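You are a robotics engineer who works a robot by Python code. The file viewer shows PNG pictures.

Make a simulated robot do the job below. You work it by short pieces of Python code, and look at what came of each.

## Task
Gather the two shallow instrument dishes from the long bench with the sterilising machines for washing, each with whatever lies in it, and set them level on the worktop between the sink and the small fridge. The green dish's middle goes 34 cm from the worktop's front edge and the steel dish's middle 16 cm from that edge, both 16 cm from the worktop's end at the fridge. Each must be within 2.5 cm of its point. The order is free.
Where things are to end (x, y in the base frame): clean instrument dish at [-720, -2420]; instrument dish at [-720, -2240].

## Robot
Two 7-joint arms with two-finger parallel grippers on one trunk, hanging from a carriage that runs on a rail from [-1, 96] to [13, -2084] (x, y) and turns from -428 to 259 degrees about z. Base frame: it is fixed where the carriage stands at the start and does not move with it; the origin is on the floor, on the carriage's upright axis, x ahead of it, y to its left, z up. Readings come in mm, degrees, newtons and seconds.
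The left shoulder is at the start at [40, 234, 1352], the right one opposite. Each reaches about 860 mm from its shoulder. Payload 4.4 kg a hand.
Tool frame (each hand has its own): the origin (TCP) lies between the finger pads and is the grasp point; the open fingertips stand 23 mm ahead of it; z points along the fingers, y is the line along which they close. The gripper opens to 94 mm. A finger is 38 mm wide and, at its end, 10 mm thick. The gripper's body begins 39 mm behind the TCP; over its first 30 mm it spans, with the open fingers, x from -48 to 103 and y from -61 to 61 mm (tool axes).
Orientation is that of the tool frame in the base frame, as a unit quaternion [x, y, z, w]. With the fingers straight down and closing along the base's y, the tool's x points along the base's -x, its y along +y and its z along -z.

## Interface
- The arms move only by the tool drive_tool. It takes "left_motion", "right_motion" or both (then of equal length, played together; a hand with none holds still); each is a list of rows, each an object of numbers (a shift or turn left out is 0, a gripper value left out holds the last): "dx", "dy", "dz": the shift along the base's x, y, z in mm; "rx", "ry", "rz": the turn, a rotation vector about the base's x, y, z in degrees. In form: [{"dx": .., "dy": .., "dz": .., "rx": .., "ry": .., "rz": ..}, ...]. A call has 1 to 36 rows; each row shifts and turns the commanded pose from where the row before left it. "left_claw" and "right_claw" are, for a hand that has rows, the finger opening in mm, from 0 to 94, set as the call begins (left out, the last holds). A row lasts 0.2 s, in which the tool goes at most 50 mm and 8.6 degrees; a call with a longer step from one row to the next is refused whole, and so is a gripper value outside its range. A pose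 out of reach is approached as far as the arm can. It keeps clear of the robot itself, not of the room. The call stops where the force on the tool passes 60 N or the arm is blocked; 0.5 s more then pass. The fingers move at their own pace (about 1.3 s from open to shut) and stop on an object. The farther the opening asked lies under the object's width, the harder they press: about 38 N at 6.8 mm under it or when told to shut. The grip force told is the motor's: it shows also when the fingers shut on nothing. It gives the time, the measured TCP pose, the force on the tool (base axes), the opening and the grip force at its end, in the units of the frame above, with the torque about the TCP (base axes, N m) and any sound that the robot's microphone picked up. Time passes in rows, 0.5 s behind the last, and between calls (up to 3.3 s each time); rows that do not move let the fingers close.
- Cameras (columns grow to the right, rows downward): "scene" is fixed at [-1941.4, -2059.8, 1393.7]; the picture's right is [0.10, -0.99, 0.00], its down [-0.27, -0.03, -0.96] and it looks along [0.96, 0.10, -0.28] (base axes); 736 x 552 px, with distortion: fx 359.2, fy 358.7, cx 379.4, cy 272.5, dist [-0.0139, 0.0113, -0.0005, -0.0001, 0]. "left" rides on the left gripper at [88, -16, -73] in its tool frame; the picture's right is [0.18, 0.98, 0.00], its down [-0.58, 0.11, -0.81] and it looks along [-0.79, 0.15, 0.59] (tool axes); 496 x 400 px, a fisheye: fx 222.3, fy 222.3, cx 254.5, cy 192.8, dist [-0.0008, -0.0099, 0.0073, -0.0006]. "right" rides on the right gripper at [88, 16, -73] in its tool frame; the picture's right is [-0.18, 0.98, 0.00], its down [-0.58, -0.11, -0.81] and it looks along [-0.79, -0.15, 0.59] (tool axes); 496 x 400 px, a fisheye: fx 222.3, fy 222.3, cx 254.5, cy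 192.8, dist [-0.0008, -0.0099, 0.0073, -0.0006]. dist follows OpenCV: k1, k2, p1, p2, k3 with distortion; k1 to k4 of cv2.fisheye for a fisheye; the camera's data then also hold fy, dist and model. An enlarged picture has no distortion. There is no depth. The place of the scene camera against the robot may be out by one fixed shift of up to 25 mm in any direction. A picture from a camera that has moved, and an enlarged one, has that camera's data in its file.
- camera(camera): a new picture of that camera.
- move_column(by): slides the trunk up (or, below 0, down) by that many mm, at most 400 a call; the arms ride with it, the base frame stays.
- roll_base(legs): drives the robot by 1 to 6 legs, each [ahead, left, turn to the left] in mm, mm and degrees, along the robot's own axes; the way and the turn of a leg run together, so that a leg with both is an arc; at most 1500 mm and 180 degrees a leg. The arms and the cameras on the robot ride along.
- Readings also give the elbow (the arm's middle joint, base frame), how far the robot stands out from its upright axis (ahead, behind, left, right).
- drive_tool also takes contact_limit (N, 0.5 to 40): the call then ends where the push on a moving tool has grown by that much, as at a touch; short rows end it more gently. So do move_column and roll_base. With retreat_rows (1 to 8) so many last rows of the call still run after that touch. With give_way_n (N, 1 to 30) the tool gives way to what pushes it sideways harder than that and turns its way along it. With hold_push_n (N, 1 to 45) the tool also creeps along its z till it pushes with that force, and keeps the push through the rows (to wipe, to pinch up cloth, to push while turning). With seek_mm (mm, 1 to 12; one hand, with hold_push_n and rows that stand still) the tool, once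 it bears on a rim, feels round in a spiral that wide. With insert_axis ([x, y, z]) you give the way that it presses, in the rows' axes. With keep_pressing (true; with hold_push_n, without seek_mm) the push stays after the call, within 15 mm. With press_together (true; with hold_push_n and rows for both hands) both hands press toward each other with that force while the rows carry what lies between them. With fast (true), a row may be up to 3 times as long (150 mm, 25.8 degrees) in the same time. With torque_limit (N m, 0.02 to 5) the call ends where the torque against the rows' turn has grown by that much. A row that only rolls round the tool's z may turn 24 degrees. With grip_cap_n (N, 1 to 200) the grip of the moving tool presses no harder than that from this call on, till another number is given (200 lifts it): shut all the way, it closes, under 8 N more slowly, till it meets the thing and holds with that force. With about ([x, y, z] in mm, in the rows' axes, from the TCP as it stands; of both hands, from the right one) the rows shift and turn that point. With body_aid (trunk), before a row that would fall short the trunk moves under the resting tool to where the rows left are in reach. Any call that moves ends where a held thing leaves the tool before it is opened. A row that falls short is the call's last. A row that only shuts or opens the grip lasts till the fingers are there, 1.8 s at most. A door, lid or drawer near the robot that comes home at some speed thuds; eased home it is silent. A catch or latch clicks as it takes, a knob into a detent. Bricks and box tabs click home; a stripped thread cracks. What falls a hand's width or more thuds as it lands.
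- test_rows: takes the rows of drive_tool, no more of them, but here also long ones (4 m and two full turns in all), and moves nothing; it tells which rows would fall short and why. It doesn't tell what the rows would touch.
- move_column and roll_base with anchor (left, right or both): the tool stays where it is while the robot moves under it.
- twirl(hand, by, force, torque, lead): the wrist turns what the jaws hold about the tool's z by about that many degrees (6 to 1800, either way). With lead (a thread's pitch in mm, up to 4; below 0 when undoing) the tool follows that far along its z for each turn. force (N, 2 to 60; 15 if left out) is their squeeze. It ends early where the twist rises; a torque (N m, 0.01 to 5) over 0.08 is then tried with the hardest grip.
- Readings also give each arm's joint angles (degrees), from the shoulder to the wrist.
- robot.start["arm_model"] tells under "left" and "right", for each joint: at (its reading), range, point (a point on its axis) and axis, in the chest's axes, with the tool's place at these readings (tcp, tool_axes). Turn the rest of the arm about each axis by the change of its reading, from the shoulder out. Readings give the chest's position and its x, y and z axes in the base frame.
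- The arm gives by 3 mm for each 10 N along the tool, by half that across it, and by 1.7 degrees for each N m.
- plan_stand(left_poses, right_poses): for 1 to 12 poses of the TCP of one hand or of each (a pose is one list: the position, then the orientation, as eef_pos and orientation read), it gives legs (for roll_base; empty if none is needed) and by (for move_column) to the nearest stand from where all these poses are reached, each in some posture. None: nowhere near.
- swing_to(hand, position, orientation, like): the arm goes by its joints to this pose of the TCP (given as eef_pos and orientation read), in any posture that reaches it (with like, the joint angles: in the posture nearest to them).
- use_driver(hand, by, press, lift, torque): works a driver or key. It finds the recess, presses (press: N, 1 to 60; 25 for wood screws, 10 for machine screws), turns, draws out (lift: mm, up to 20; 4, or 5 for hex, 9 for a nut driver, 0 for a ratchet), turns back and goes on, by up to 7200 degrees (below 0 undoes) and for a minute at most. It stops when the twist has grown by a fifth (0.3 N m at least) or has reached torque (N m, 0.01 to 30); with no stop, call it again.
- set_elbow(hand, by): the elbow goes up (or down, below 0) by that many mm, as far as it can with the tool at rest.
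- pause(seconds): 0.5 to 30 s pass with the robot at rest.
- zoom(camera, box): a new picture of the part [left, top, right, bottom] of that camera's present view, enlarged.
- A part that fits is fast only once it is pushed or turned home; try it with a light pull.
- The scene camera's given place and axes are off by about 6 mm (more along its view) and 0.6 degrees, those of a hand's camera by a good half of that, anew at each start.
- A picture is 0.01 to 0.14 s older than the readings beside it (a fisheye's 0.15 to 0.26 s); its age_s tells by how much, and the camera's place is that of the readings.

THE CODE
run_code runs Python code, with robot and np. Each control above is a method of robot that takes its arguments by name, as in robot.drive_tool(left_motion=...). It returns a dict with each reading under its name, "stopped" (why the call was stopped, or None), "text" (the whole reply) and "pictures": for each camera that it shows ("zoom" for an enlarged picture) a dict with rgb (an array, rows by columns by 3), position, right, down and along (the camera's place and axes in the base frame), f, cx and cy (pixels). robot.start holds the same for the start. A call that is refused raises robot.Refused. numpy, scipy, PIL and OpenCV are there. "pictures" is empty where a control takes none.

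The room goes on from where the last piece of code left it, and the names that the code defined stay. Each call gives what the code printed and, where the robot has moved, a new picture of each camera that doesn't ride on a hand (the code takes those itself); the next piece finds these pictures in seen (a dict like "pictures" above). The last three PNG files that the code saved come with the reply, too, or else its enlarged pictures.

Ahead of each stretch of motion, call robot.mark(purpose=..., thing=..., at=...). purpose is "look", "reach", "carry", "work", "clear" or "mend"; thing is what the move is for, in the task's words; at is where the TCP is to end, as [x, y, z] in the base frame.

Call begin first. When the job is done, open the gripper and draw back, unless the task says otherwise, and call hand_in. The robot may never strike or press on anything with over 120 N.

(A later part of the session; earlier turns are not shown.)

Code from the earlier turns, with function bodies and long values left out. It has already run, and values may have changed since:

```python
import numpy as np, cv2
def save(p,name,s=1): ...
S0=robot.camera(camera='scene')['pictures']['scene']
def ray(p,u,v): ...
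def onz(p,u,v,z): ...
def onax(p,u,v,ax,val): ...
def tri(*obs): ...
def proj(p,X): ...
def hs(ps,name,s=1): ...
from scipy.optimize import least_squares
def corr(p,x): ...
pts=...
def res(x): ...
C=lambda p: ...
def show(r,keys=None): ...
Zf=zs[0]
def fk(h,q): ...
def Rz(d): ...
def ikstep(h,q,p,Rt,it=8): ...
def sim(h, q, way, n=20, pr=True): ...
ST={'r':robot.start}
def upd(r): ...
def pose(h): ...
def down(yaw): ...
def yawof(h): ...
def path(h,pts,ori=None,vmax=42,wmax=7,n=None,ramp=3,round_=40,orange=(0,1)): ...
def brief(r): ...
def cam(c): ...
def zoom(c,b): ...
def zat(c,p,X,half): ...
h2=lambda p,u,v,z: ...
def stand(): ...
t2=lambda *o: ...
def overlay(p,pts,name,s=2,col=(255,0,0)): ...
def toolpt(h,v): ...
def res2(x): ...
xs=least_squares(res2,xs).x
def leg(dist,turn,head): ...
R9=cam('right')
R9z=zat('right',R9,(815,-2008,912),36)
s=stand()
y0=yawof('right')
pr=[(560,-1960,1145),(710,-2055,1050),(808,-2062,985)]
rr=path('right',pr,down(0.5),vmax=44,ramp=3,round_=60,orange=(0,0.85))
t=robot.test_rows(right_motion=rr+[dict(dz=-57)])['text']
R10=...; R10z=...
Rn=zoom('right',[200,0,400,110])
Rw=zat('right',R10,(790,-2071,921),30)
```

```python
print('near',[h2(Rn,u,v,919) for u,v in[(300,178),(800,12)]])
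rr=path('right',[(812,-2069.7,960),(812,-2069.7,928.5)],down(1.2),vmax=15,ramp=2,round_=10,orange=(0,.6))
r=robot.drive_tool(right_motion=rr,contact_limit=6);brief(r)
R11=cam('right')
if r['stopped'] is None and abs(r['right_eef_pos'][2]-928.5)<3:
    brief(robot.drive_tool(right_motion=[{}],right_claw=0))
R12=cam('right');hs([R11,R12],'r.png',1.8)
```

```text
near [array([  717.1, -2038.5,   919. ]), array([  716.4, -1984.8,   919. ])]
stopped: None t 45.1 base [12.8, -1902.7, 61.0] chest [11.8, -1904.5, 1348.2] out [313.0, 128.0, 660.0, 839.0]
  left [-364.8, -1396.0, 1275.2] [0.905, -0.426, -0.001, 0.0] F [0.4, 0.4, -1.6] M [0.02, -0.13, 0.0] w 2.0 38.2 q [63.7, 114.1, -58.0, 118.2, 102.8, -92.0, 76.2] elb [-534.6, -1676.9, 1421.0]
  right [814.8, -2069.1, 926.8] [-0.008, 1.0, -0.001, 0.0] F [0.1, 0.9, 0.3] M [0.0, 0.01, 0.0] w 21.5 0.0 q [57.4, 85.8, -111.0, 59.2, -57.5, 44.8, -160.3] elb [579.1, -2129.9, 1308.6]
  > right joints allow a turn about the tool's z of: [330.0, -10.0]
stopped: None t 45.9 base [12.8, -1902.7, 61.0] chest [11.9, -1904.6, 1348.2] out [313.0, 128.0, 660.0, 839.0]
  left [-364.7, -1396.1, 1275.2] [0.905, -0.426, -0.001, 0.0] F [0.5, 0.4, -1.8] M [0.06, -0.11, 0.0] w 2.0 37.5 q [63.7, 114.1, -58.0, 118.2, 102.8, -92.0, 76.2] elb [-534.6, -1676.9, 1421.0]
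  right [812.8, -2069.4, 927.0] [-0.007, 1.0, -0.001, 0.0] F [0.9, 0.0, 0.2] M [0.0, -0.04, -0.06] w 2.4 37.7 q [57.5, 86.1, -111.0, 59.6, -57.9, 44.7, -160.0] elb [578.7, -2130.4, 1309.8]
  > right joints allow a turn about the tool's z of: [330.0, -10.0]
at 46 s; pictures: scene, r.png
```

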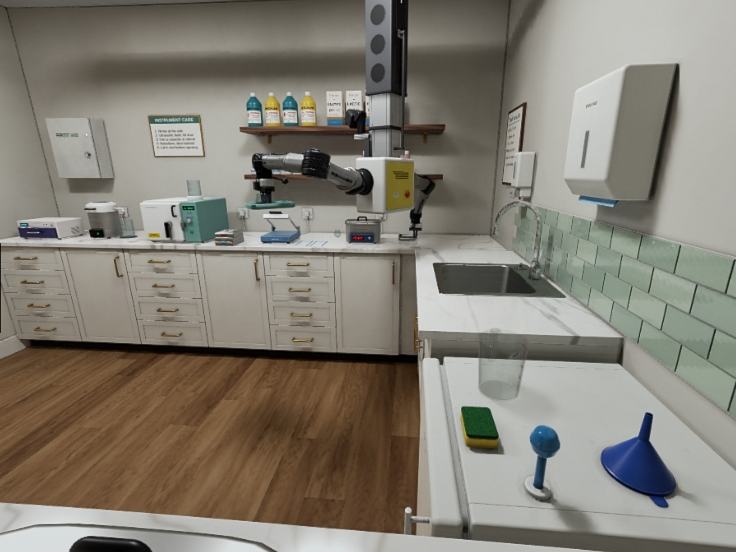

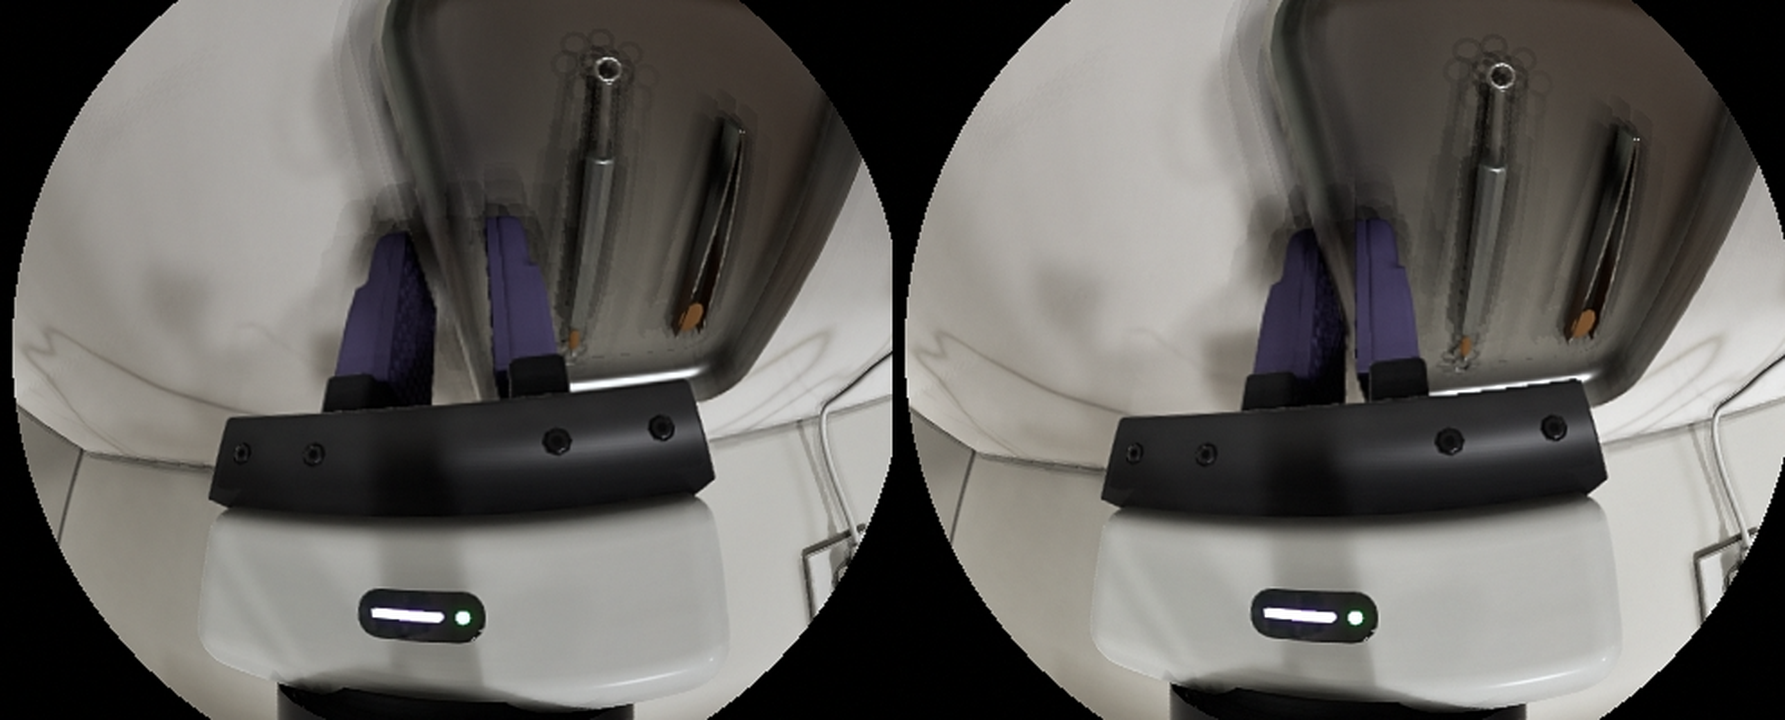

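```python
S_pick=pose('right')
R12z=zoom('right',[200,0,440,240])
robot.mark(purpose='carry',thing='steel instrument dish',at=[-720,-2177,928])
rr=path('right',[(811,-2069,955),(795,-2069,995)],None,vmax=18,ramp=3,round_=15)
brief(robot.drive_tool(right_motion=rr))
R13=cam('right');R13z=zoom('right',[200,0,440,240]);hs([R12z,R13z],'rz.png',1.6)
```

```text
stopped: None t 47.5 base [12.8, -1902.7, 61.0] chest [11.7, -1904.6, 1348.2] out [313.0, 128.0, 660.0, 820.0]
  left [-365.2, -1396.5, 1275.2] [0.905, -0.425, -0.001, 0.0] F [-0.2, -1.2, -1.6] M [0.06, -0.11, -0.02] w 2.0 38.2 q [63.7, 114.1, -58.0, 118.2, 102.8, -92.0, 76.2] elb [-534.6, -1676.9, 1421.0]
  right [795.5, -2070.4, 996.2] [-0.009, 1.0, -0.001, 0.0] F [-0.5, 0.0, -0.8] M [-0.09, 0.0, -0.04] w 2.1 37.9 q [62.3, 96.8, -102.9, 73.6, -72.9, 52.8, -149.6] elb [553.2, -2181.9, 1347.9]
  > right joints allow a turn about the tool's z of: [320.0, -20.0]
at 48 s; pictures: scene, rz.png
```

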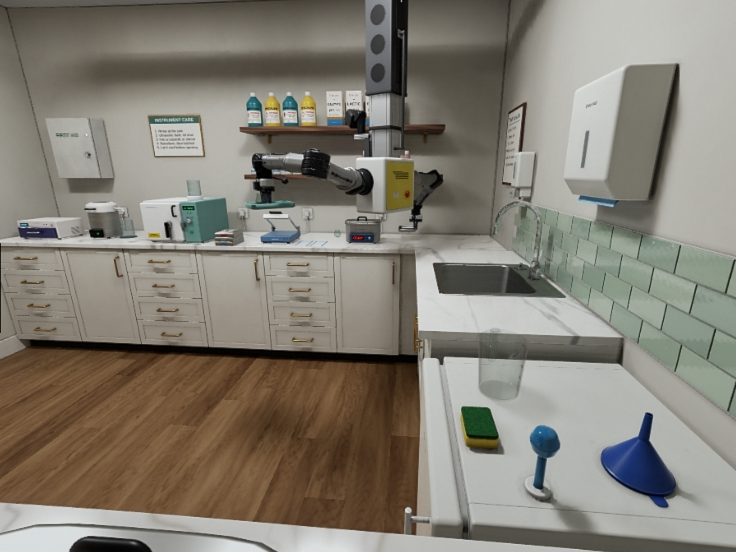

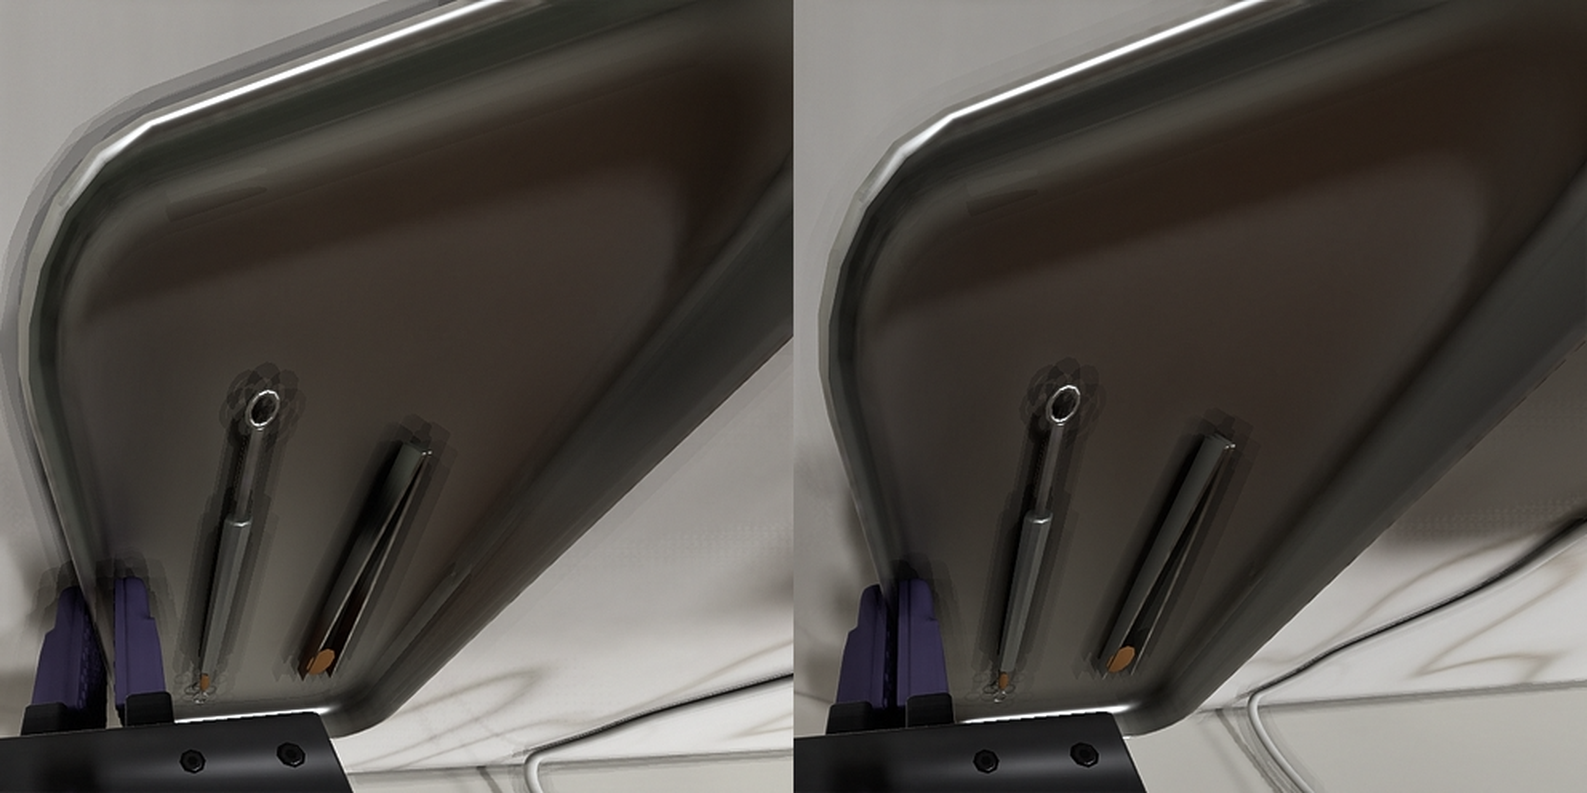

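```python
s=stand();sG=(12,-1950,s[2],128)
def between(p,yaw,sa,sb):
    q=Rz(sb[3]-sa[3])@(np.array(p,float)-np.array(sa[:3]))+np.array(sb[:3]);return q,yaw+sb[3]-sa[3]
pL,yL=between((-690,-2330,1090),180,sG,s);print(pL,yL,yawof('left'))
q=sim('left',np.array(ST['r']['left_joint angles']),[(s,pose('left')[0],yawof('left')),(s,pL,yL)])
sim('left',q,[(sG,(-690,-2330,1090),180),(sG,(-720,-2356,928),180)])
pr=[(690,-2060,1090),(610,-2000,1170)]
sim('right',np.array(ST['r']['right_joint angles']),[(s,pose('right')[0],1)]+[(s,p,0) for p in pr])
rr=path('right',pr,down(0),vmax=32,ramp=4,round_=50)
rl=path('left',[pL],down(yL),n=len(rr),ramp=4)
t=robot.test_rows(left_motion=rl,right_motion=rr)['text'];print(len(rr),t)
if t.startswith('every'):
    brief(robot.drive_tool(left_motion=rl,right_motion=rr))
    hs([cam('left'),cam('right')],'l.png',1.6)
```

```text
[ -612.38509651 -1406.8834217   1090.        ] 113.0 129.6892110265882
left q [  70.  115. -100.   82.  103.  -64.   15.] elbow [ -542. -1695.  1389.] err 0.0
left q [  78.   90. -148.   54.  148.  -41.  -13.] elbow [ -497. -2287.  1319.] err 0.0
right q [  61.  116.  -92.  107.  -85.   60. -130.] elbow [  485. -2258.  1412.] err 0.0
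right q [  62.  121.  -78.  126.  -86.   71. -113.] elbow [  460. -2272.  1434.] err 0.0
13 every row is in reach
stopped: None t 50.5 base [12.8, -1902.7, 61.0] chest [11.7, -1903.6, 1347.1] out [287.0, 176.0, 841.0, 645.0]
  left [-611.5, -1407.1, 1089.4] [0.835, -0.551, -0.001, 0.002] F [1.4, 0.3, -2.1] M [-0.01, -0.08, 0.0] w 2.0 38.1 q [71.3, 115.8, -100.5, 82.8, 102.3, -64.4, 16.0] elb [-539.9, -1696.1, 1387.0]
  right [610.8, -1998.6, 1169.5] [0.0, 1.0, 0.001, -0.001] F [0.2, 0.1, -1.4] M [-0.06, 0.01, -0.01] w 2.1 38.4 q [65.2, 120.2, -79.7, 126.1, -86.6, 73.5, -112.8] elb [458.6, -2273.0, 1422.1]
  > left joints allow a turn about the tool's z of: [180.0, -160.0]
  > right joints allow a turn about the tool's z of: [280.0, -60.0]
at 51 s; pictures: scene, l.png
```

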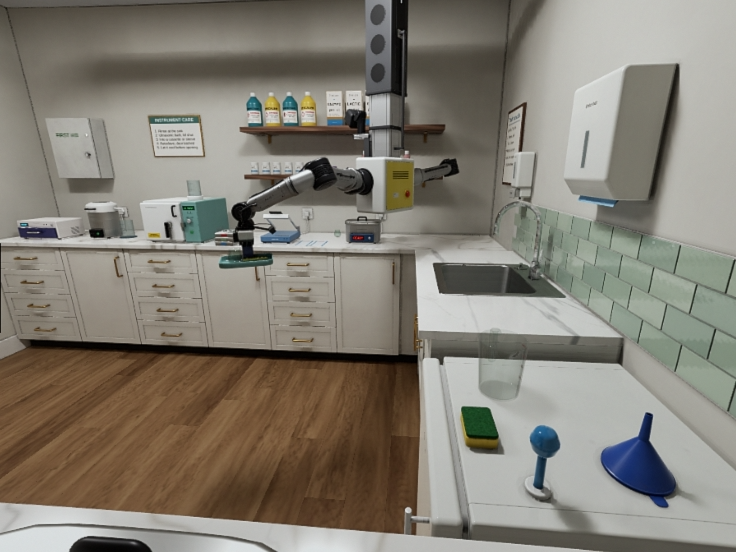

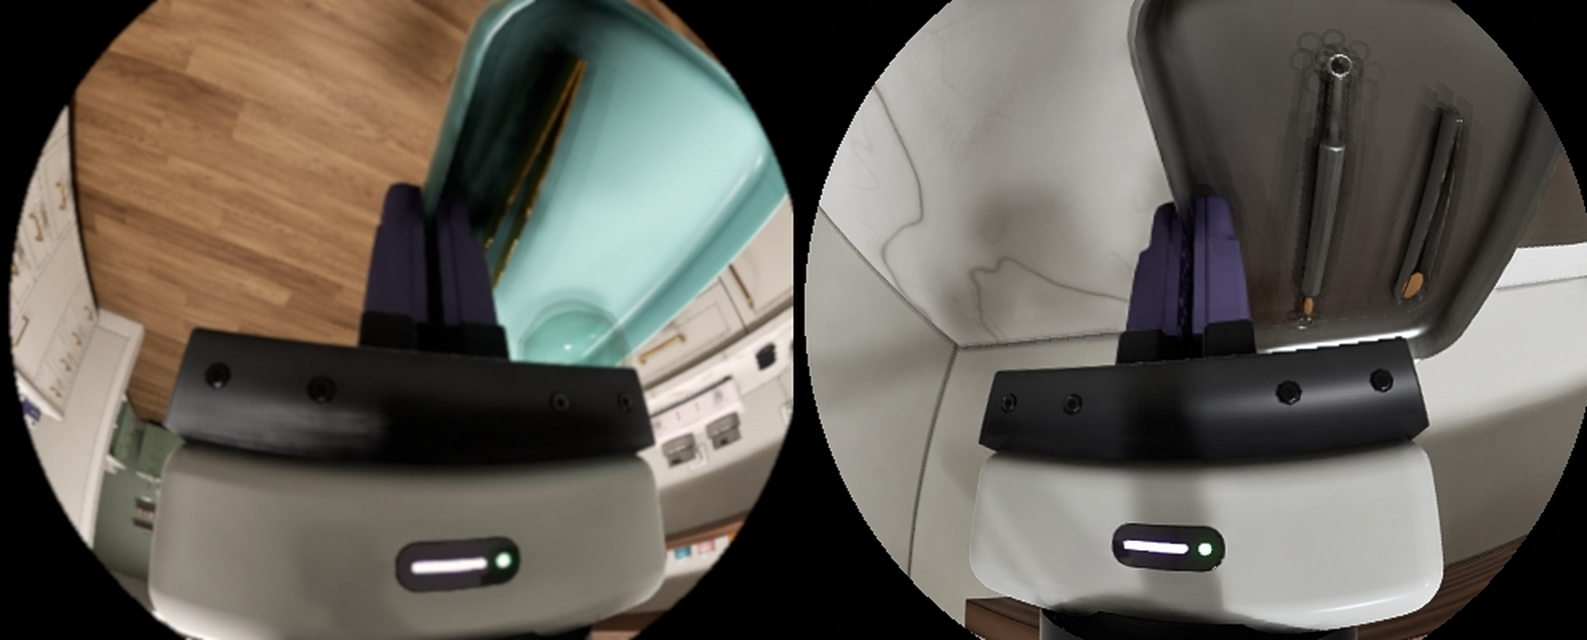

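```python
hd=ST['r']['robot x, y, heading'][2]
lg=[float(x) for x in leg(47,66.5,hd)];print(lg)
robot.mark(purpose='carry',thing='green instrument dish',at=[-720,-2356,928])
brief(robot.roll_base(legs=[lg]))
L14=cam('left');save(L14,'l.png',2.5)
L14z=zat('left',L14,(-880,-2080,900),50);save(L14z,'lz.png',2)
```

```text
[-49.6, 3.4, 66.5]
stopped: None t 54.2 base [12.9, -1944.0, 127.8] chest [12.0, -1949.8, 1349.4] out [287.0, 176.0, 841.0, 645.0]
  left [-689.8, -2328.2, 1089.1] [1.0, 0.003, 0.0, 0.003] F [-0.9, 0.2, -0.8] M [0.12, -0.05, 0.05] w 2.0 37.8 q [71.2, 115.8, -100.4, 82.8, 102.3, -64.4, 16.0] elb [-397.4, -2378.6, 1385.5]
  right [332.6, -1435.9, 1170.4] [-0.553, 0.833, 0.001, -0.001] F [0.5, 0.2, -1.7] M [-0.08, -0.1, -0.02] w 2.1 37.7 q [65.2, 120.2, -79.7, 126.1, -86.5, 73.6, -112.8] elb [531.0, -1680.2, 1424.0]
at 54 s; pictures: scene, l.png, lz.png
```

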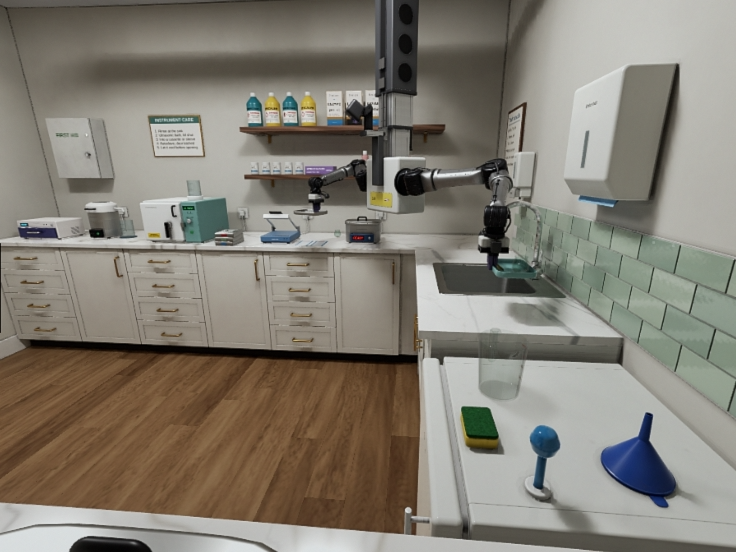

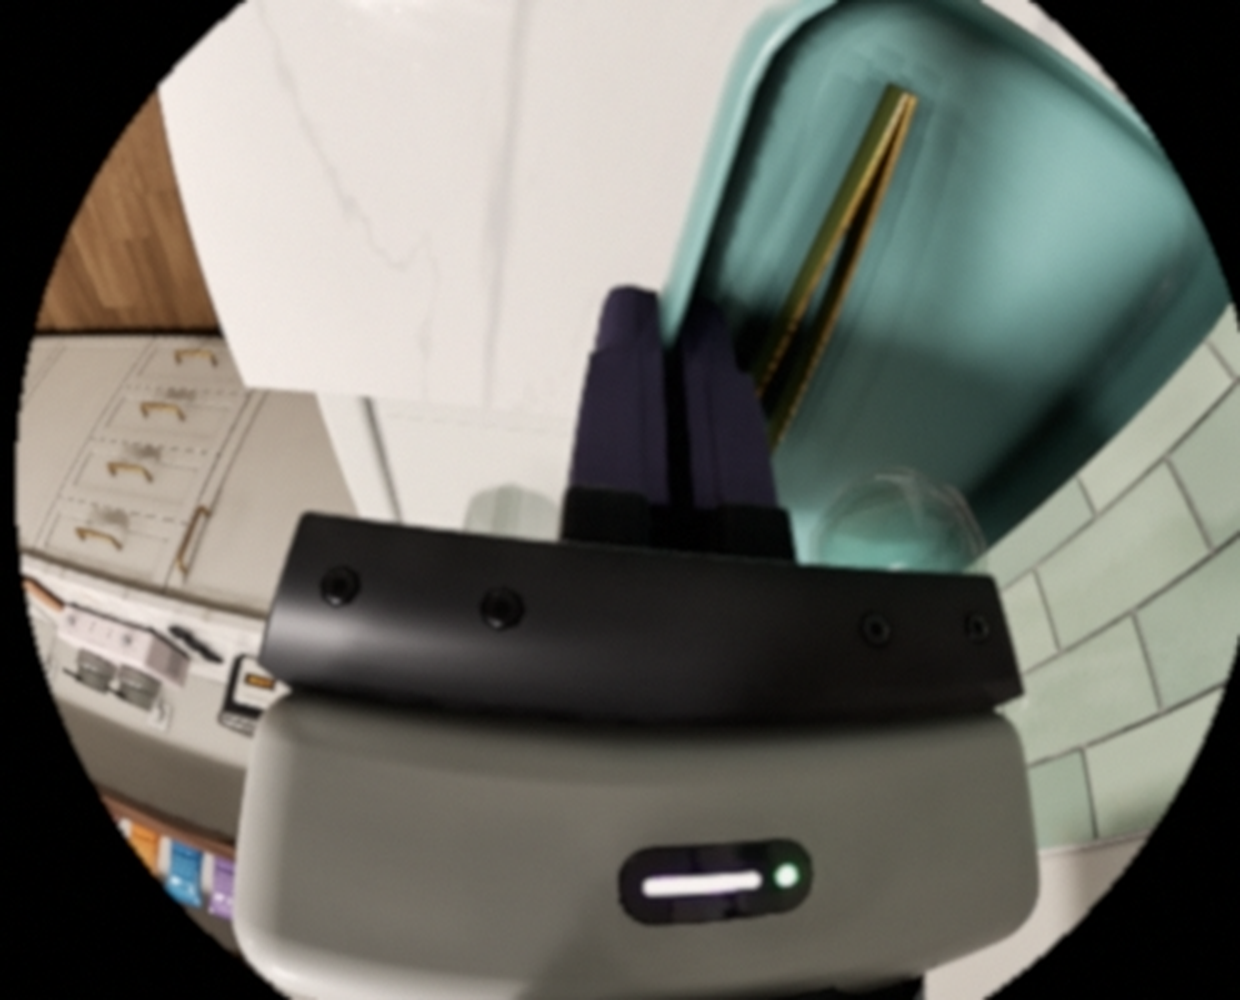

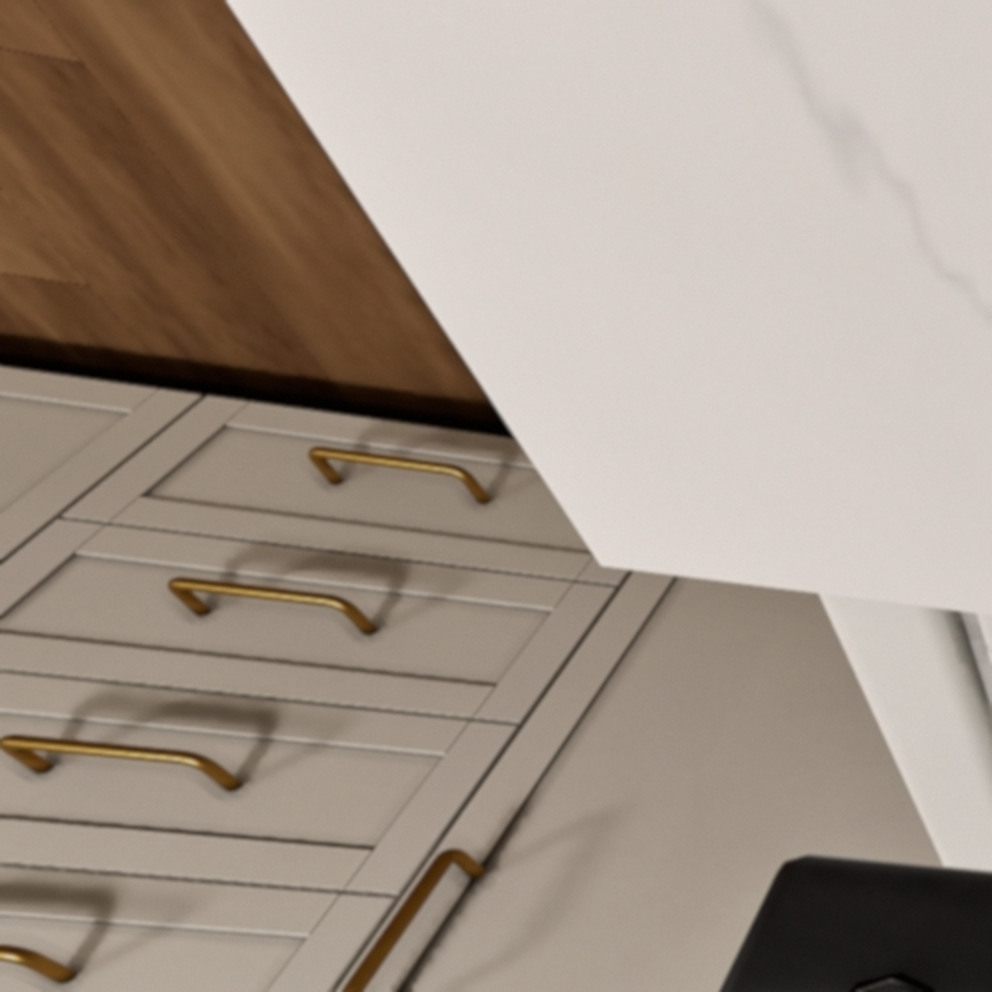

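```python
for z in (895,900,905):print(z,'corner',h2(L14z,601,566,z),'front',h2(L14z,228,0,z),onz(L14,160/2.5,92/2.5,z).round(1),'end',h2(L14z,970,611,z),onz(L14,560/2.5,412/2.5,z).round(1))
Ze=zoom('scene',[400,305,460,350]);save(Ze,'z1.png')
Zg=zoom('scene',[470,235,550,295]);save(Zg,'z2.png')
print(proj(C(Zg),toolpt('left',[[-19,-11,23],[-19,0,23],[-94,64,27]])))
```

```text
895 corner [ -888.7 -2064.3   895. ] front [ -731.4 -2064.    895. ] [ -655.1 -2064.2   895. ] end [ -888.1 -2177.1   895. ] [ -884.4 -2314.5   895. ]
900 corner [ -883.3 -2069.    900. ] front [ -728.9 -2068.7   900. ] [ -654.  -2068.8   900. ] end [ -882.7 -2179.6   900. ] [ -879.1 -2314.4   900. ]
905 corner [ -877.9 -2073.6   905. ] front [ -726.5 -2073.3   905. ] [ -653.  -2073.5   905. ] end [ -877.3 -2182.2   905. ] [ -873.8 -2314.4   905. ]
[[176.454227   325.72243074]
 [206.24605352 326.22304306]
 [435.50683931 395.917193  ]]
at 54 s; pictures: z1.png, z2.png
```

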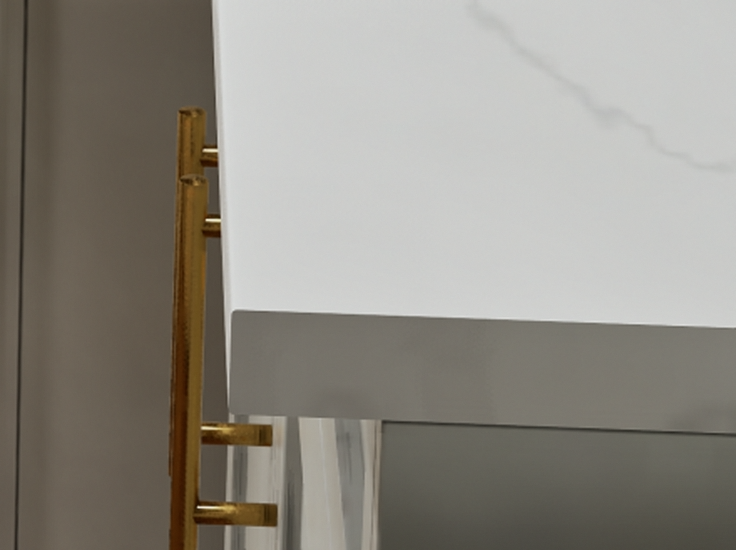

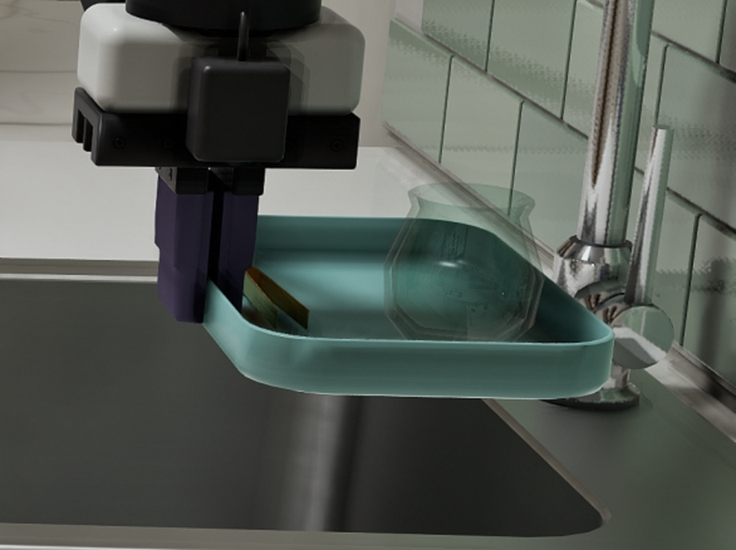

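```python
pts=pts[:-1]+[(Zg,tuple(toolpt('left',[-19,-1,23])),(203,322),2)]
xs=least_squares(res2,xs).x;print(xs.round(2),res2(xs).round(1))
print('corner by scene',onz(C(Ze),232,310,900).round(1),'both',tri((C(Ze),232,310),(L14z,300.5,283)),'vein',tri((C(Ze),612,117),(L14z,424,75)))
rl=path('left',[(-718,-2352,1000),(-721,-2354,945)],down(180.3),vmax=28,ramp=3,round_=30)
t=robot.test_rows(left_motion=rl+[dict(dz=-22)])['text'];print(len(rl),t)
if t.startswith('every'):
    robot.mark(purpose='carry',thing='green instrument dish',at=[-721,-2354,927])
    r=robot.drive_tool(left_motion=rl,contact_limit=None) if False else robot.drive_tool(left_motion=rl)
    brief(r)
    if r['stopped'] is None:
        rl=path('left',[(-721,-2354,925.5)],None,vmax=3.5,ramp=1)
        brief(robot.drive_tool(left_motion=rl,contact_limit=4))
    Zg2=zoom('scene',[480,275,580,345]);save(Zg2,'z2.png');L15=cam('left');save(L15,'l.png',2)
```

```text
[ 0.07 -0.43 -0.32  7.33  5.65 -3.11] [-1.5  0.7  0.3  0.9  1.   0.3 -1.1 -0.2  0.5 -0.3  1.  -0.4 -1.1  0.3
  0.   0.2  0.2 -1.1 -0.8  0.6  0.5 -0.3 -1.   0.3 -0.8]
corner by scene [ -862.4 -2079.7   900. ] both (array([ -875.2, -2077.8,   907. ]), [1.8, 1.8]) vein (array([ -732.7, -2189.2,   906.9]), [1.6, 1.6])
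9 every row is in reach
stopped: None t 56.3 base [12.9, -1944.0, 127.8] chest [11.6, -1949.3, 1349.8] out [287.0, 176.0, 886.0, 645.0]
  left [-718.0, -2355.1, 946.3] [1.0, 0.001, 0.002, -0.001] F [-0.7, 0.8, -2.3] M [0.16, -0.03, -0.01] w 2.0 38.0 q [75.5, 94.7, -137.9, 56.8, 137.3, -43.4, -7.5] elb [-484.7, -2302.8, 1329.8]
  right [332.7, -1435.9, 1170.3] [-0.553, 0.833, 0.001, -0.001] F [0.2, 0.8, -1.6] M [-0.05, -0.08, 0.01] w 2.1 37.9 q [65.2, 120.1, -79.8, 126.1, -86.6, 73.5, -112.8] elb [531.0, -1680.2, 1424.0]
  > left joints allow a turn about the tool's z of: [160.0, -180.0]
stopped: stopped in row 5 (left hand): the force on the tool changed by as much as was asked; the commanded pose now lies on the row's line, as far along as the tool got t 57.9 base [12.9, -1944.0, 127.8] chest [11.3, -1949.3, 1349.7] out [287.0, 176.0, 886.0, 645.0]
  left [-722.3, -2355.2, 936.2] [1.0, 0.003, -0.001, 0.001] F [0.2, 0.3, -0.2] M [0.02, 0.0, 0.0] w 2.0 37.8 q [74.9, 92.7, -140.8, 55.4, 142.2, -41.8, -9.7] elb [-492.9, -2293.4, 1325.6]
  right [332.4, -1435.9, 1170.3] [-0.553, 0.833, 0.001, -0.001] F [-0.5, -0.3, -1.8] M [-0.02, -0.09, 0.01] w 2.1 37.8 q [65.2, 120.1, -79.8, 126.1, -86.6, 73.5, -112.8] elb [531.0, -1680.2, 1424.0]
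  > left joints allow a turn about the tool's z of: [160.0, -180.0]
  > stopped in row 5 (left hand): the force on the tool changed by as much as was asked; the commanded pose now lies on the row's line, as far along as the tool got
at 58 s; pictures: scene, z2.png, l.png
```

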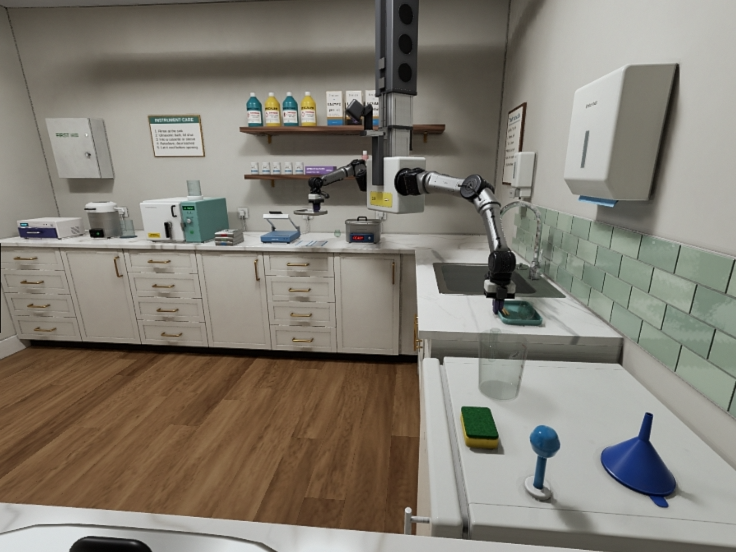

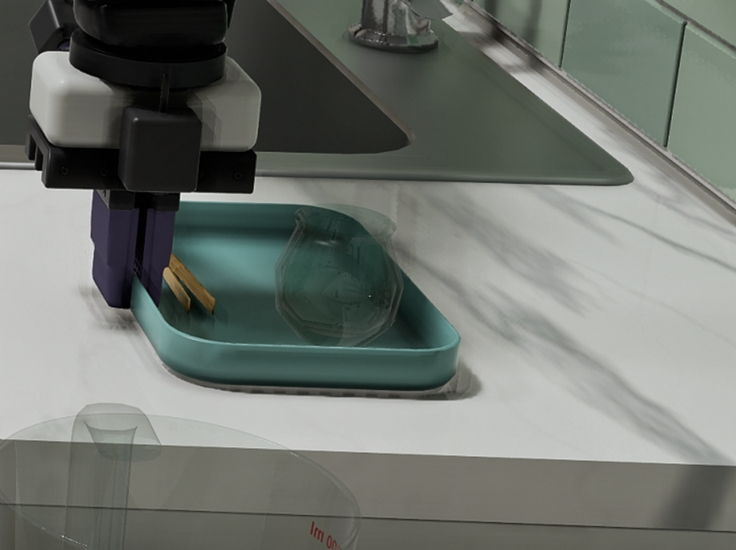

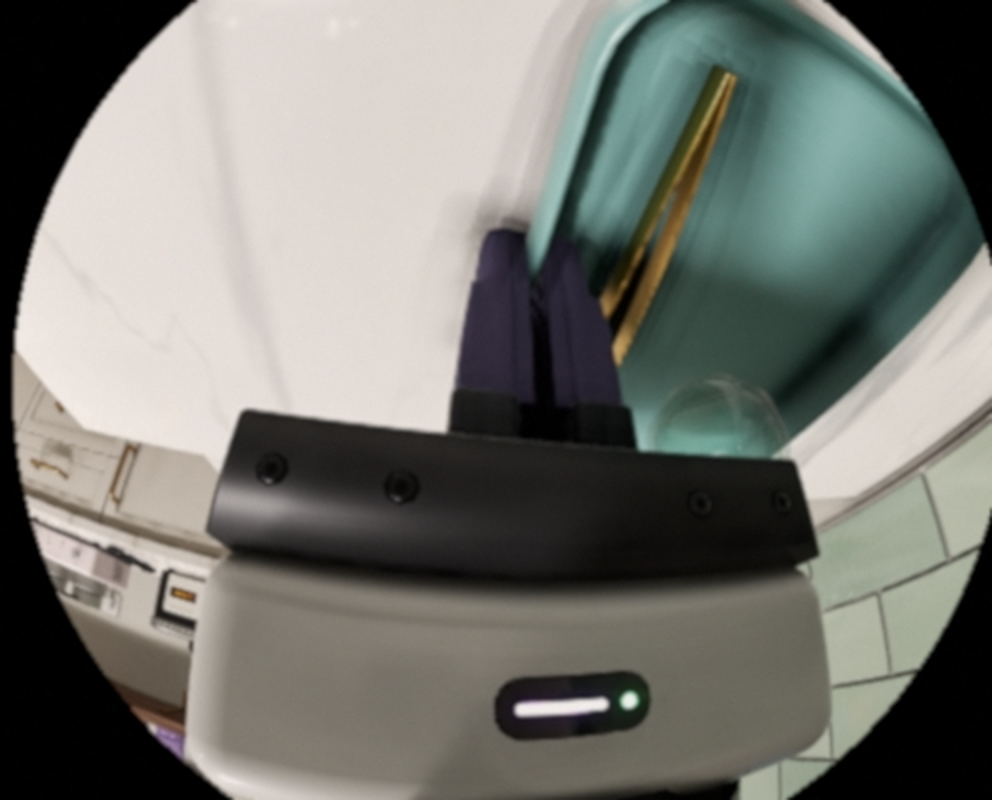

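```python
G_place=pose('left')
robot.mark(purpose='clear',thing='green instrument dish',at=[-470,-1990,1250])
brief(robot.drive_tool(left_motion=[{}],left_claw=16))
s=stand();sS=(12,-1890,s[2],246)
pR,yR=between((-690,-2165,1080),180,sS,s);print(pR,yR,yawof('right'))
p0=pose('left')[0]
pl=[(p0[0],p0[1],1010),(-640,-2230,1150),(-480,-1990,1250)]
sim('left',np.array(ST['r']['left_joint angles']),[(s,p0,180)]+[(s,p,180) for p in pl])
q=sim('right',np.array(ST['r']['right_joint angles']),[(s,pose('right')[0],yawof('right')),(s,pR,yR)])
sim('right',q,[(sS,(-690,-2165,1080),180),(sS,(-720,-2177,936),180)])
rl=path('left',pl,None,vmax=42,ramp=4,round_=35)
rr=path('right',[pR],down(yR),n=len(rl),ramp=4)
t=robot.test_rows(left_motion=rl,right_motion=rr)['text'];print(len(rl),t)
if t.startswith('every') and ST['r']['left_width']>12:
    brief(robot.drive_tool(left_motion=rl,right_motion=rr))
    Zg3=zoom('scene',[480,275,580,345]);save(Zg3,'z2.png');L16=cam('left');save(L16,'l.png',2)
```

```text
stopped: None t 58.5 base [12.9, -1944.0, 127.8] chest [11.3, -1949.3, 1349.7] out [287.0, 176.0, 886.0, 645.0]
  left [-722.3, -2355.4, 936.2] [1.0, 0.003, -0.001, 0.001] F [0.2, 0.1, 0.0] M [-0.01, 0.02, 0.01] w 16.2 0.0 q [74.9, 92.6, -140.8, 55.4, 142.3, -41.8, -9.8] elb [-492.9, -2293.4, 1325.6]
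  right [332.5, -1435.9, 1170.3] [-0.553, 0.833, 0.001, -0.001] F [0.3, -0.9, -1.5] M [-0.03, -0.09, 0.01] w 2.1 38.2 q [65.2, 120.2, -79.8, 126.1, -86.6, 73.5, -112.8] elb [531.0, -1680.2, 1424.0]
  > left joints allow a turn about the tool's z of: [160.0, -180.0]
[  100.67218762 -1200.67351631  1080.        ] 61.80000000000001 67.1576719474841
left q [  74.  104. -118.   64.  117.  -54.    3.] elbow [ -451. -2340.  1354.] err 0.0
left q [ 65. 121. -86. 106.  98. -69.  36.] elbow [ -374. -2385.  1422.] err 0.0
left q [ 64. 101. -53. 141. 102. -93.  94.] elbow [ -472. -2316.  1387.] err 0.0
right q [  67.   65.  -74.   77.  -98.   83. -103.] elbow [  323. -1436.  1286.] err 0.0
right q [  58.   52.  -76.   51.  -98.   69. -116.] elbow [ -560. -1920.  1221.] err 0.0
18 every row is in reach
stopped: None t 62.4 base [12.9, -1944.0, 127.8] chest [12.5, -1948.7, 1347.4] out [593.0, 94.0, 682.0, 630.0]
  left [-479.6, -1990.1, 1251.3] [1.0, 0.003, 0.003, 0.001] F [-0.5, 0.8, 0.5] M [-0.03, -0.02, 0.05] w 16.2 0.1 q [51.8, 102.9, -42.6, 140.6, 103.0, -90.2, 93.6] elb [-467.1, -2312.8, 1403.9]
  right [100.7, -1198.6, 1078.8] [-0.514, 0.858, 0.001, -0.002] F [-0.6, -0.9, -1.8] M [-0.05, -0.03, -0.03] w 2.1 38.0 q [67.1, 64.8, -74.0, 76.8, -98.1, 83.0, -103.1] elb [322.7, -1433.0, 1283.6]
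  > left joints allow a turn about the tool's z of: [260.0, -80.0]
  > right joints allow a turn about the tool's z of: [270.0, -70.0]
at 62 s; pictures: scene, z2.png, l.png
```

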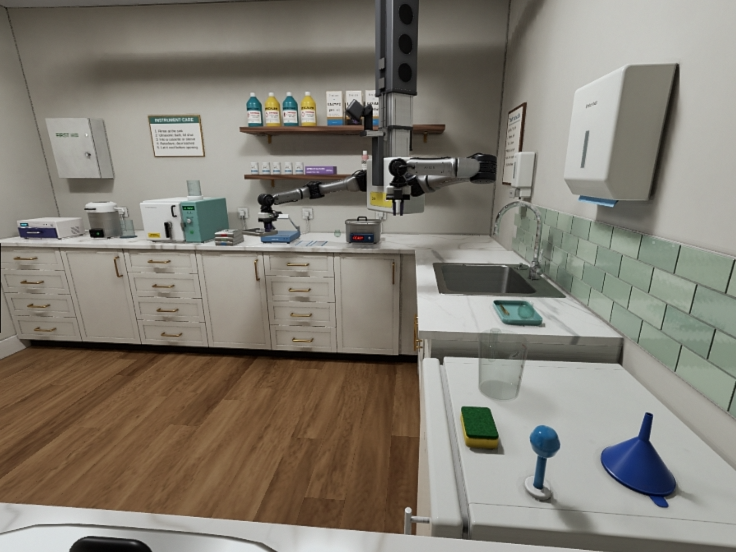

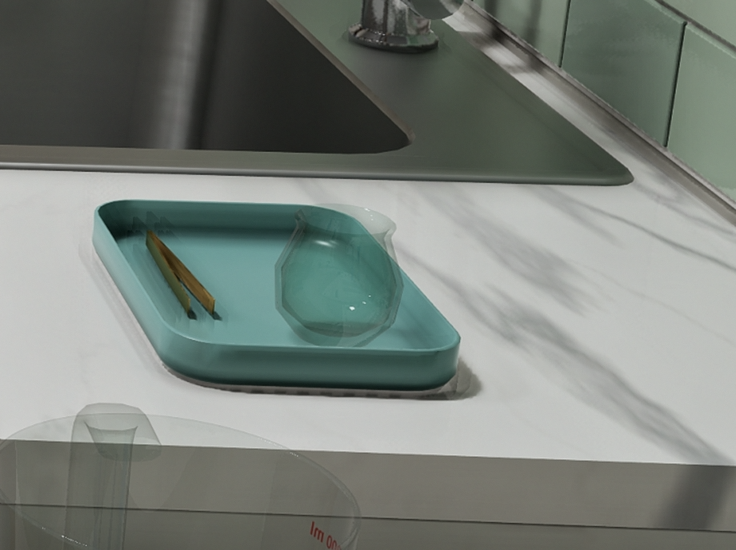

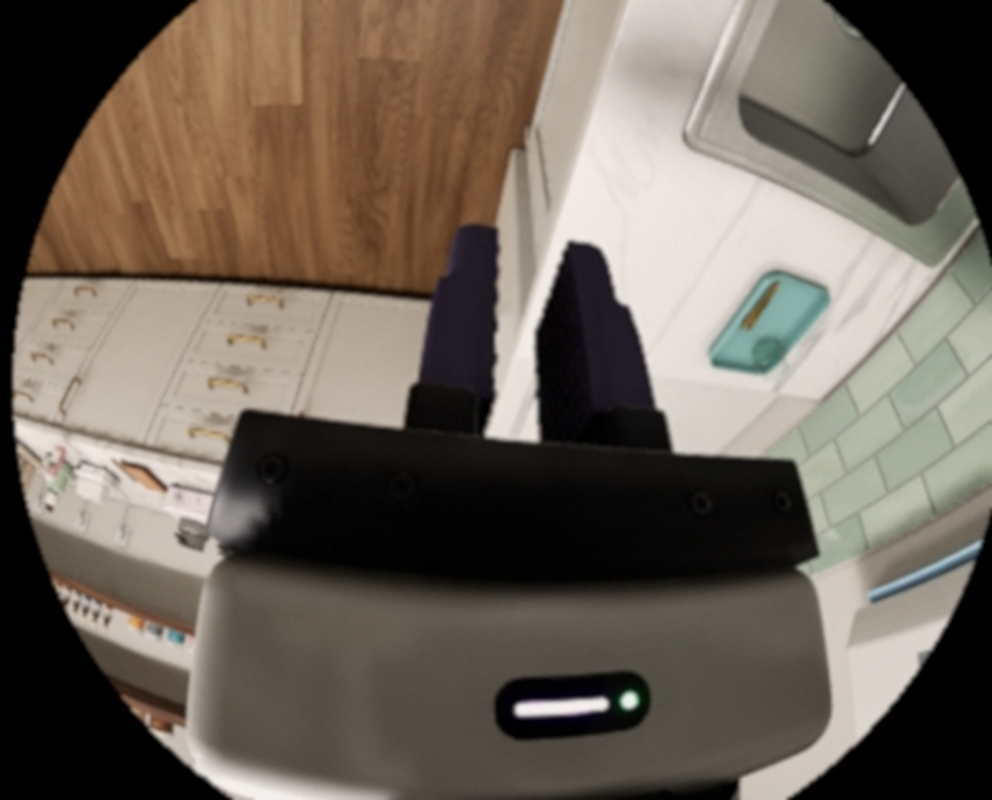

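```python
print('wall foot',onz(L16,468,132,909).round(),onz(L16,410,198,909).round(), onz(C(S0),622,337,909).round())
yw=-2692
a=onax(C(Zf),389,45,1,yw);print('soap near-wall',a.round())
b=onax(C(Zf),336,45,0,a[0]);print('soap near-front',b.round(), 'far-front',onax(C(Zf),314,48,1,b[1]).round(),'push',onax(C(Zf),312,185,0,a[0]+20).round())
tb=onz(C(Zf),380,474,912);print('tap',tb.round(),[onax(C(Zf),*uv,0,tb[0]).round() for uv in[(252,326),(325,212),(250,280),(280,228)]])
s=stand();P=fk('left',ST['r']['left_joint angles'])[2];print('left arm pts',P.round(),np.hypot(P[:,0],P[:,1]).round())
E=P[3]
for yf,hf in[(-1890,246),(-1850,246),(-1820,250)]:
    dm=1e9
    for u in np.linspace(0,1,100):
        c=np.array([12,-1944+u*(yf+1944),s[2]]);e=Rz(127.8+u*(hf-127.8))@E+c
        lo=np.array([a[0],yw,1250]);hi=np.array([a[0]+120,b[1],1495]);dm=min(dm,np.linalg.norm(e-np.clip(e,lo,hi))-80)
    sh=Rz(hf)@np.array([40,-234.3,0])+np.array([12,yf,s[2]])
    print(yf,hf,'gap',round(dm),'wrist dist',np.linalg.norm(sh-np.array([-720,-2176,1098])).round())
```

```text
wall foot [ -503. -2675.   909.] [ -860. -2688.   909.] [ -874. -2694.   909.]
soap near-wall [  135. -2692.  1491.]
soap near-front [  135. -2613.  1492.] far-front [  264. -2613.  1493.] push [  155. -2602.  1278.]
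tap [ -250. -2625.   912.] [array([ -250., -2436.,  1114.]), array([ -250., -2516.,  1266.]), array([ -250., -2428.,  1176.]), array([ -250., -2461.,  1245.])]
left arm pts [[ 40. 161.   0.]
 [ 40. 234.   0.]
 [ 20. 344.  16.]
 [  5. 604.  57.]
 [103. 559.  64.]
 [270. 413.  64.]
 [270. 413.   9.]] [166. 238. 344. 604. 568. 494. 493.]
-1890 246 gap 24 wrist dist 658.0
-1850 246 gap 44 wrist dist 680.0
-1820 250 gap 58 wrist dist 685.0
at 62 s; pictures: none, as the robot has not moved
```

```python
hd=ST['r']['robot x, y, heading'][2]
lg=[float(x) for x in leg(-88,117,hd)];print(lg)
robot.mark(purpose='carry',thing='steel instrument dish',at=[-720,-2176,936])
brief(robot.roll_base(legs=[lg]))
R17=cam('right');save(R17,'r.png',2.5)
```

```text
[-10.9, -104.8, 117.0]
stopped: None t 67.8 base [16.0, -1862.6, -114.5] chest [11.7, -1863.7, 1347.0] out [593.0, 94.0, 681.0, 630.0]
  left [274.0, -2280.4, 1250.5] [0.516, 0.856, 0.001, -0.002] F [-0.3, 0.3, 0.7] M [0.01, 0.0, 0.01] w 16.2 0.0 q [51.9, 102.9, -42.7, 140.6, 103.0, -90.1, 93.5] elb [559.8, -2119.9, 1400.8]
  right [-693.9, -2131.6, 1078.7] [1.0, -0.004, 0.001, 0.002] F [-0.7, -0.1, -1.7] M [0.13, 0.02, 0.01] w 2.1 38.2 q [67.1, 64.9, -74.0, 76.8, -98.1, 83.0, -103.1] elb [-588.7, -1826.4, 1282.9]
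at 68 s; pictures: scene, r.png
```

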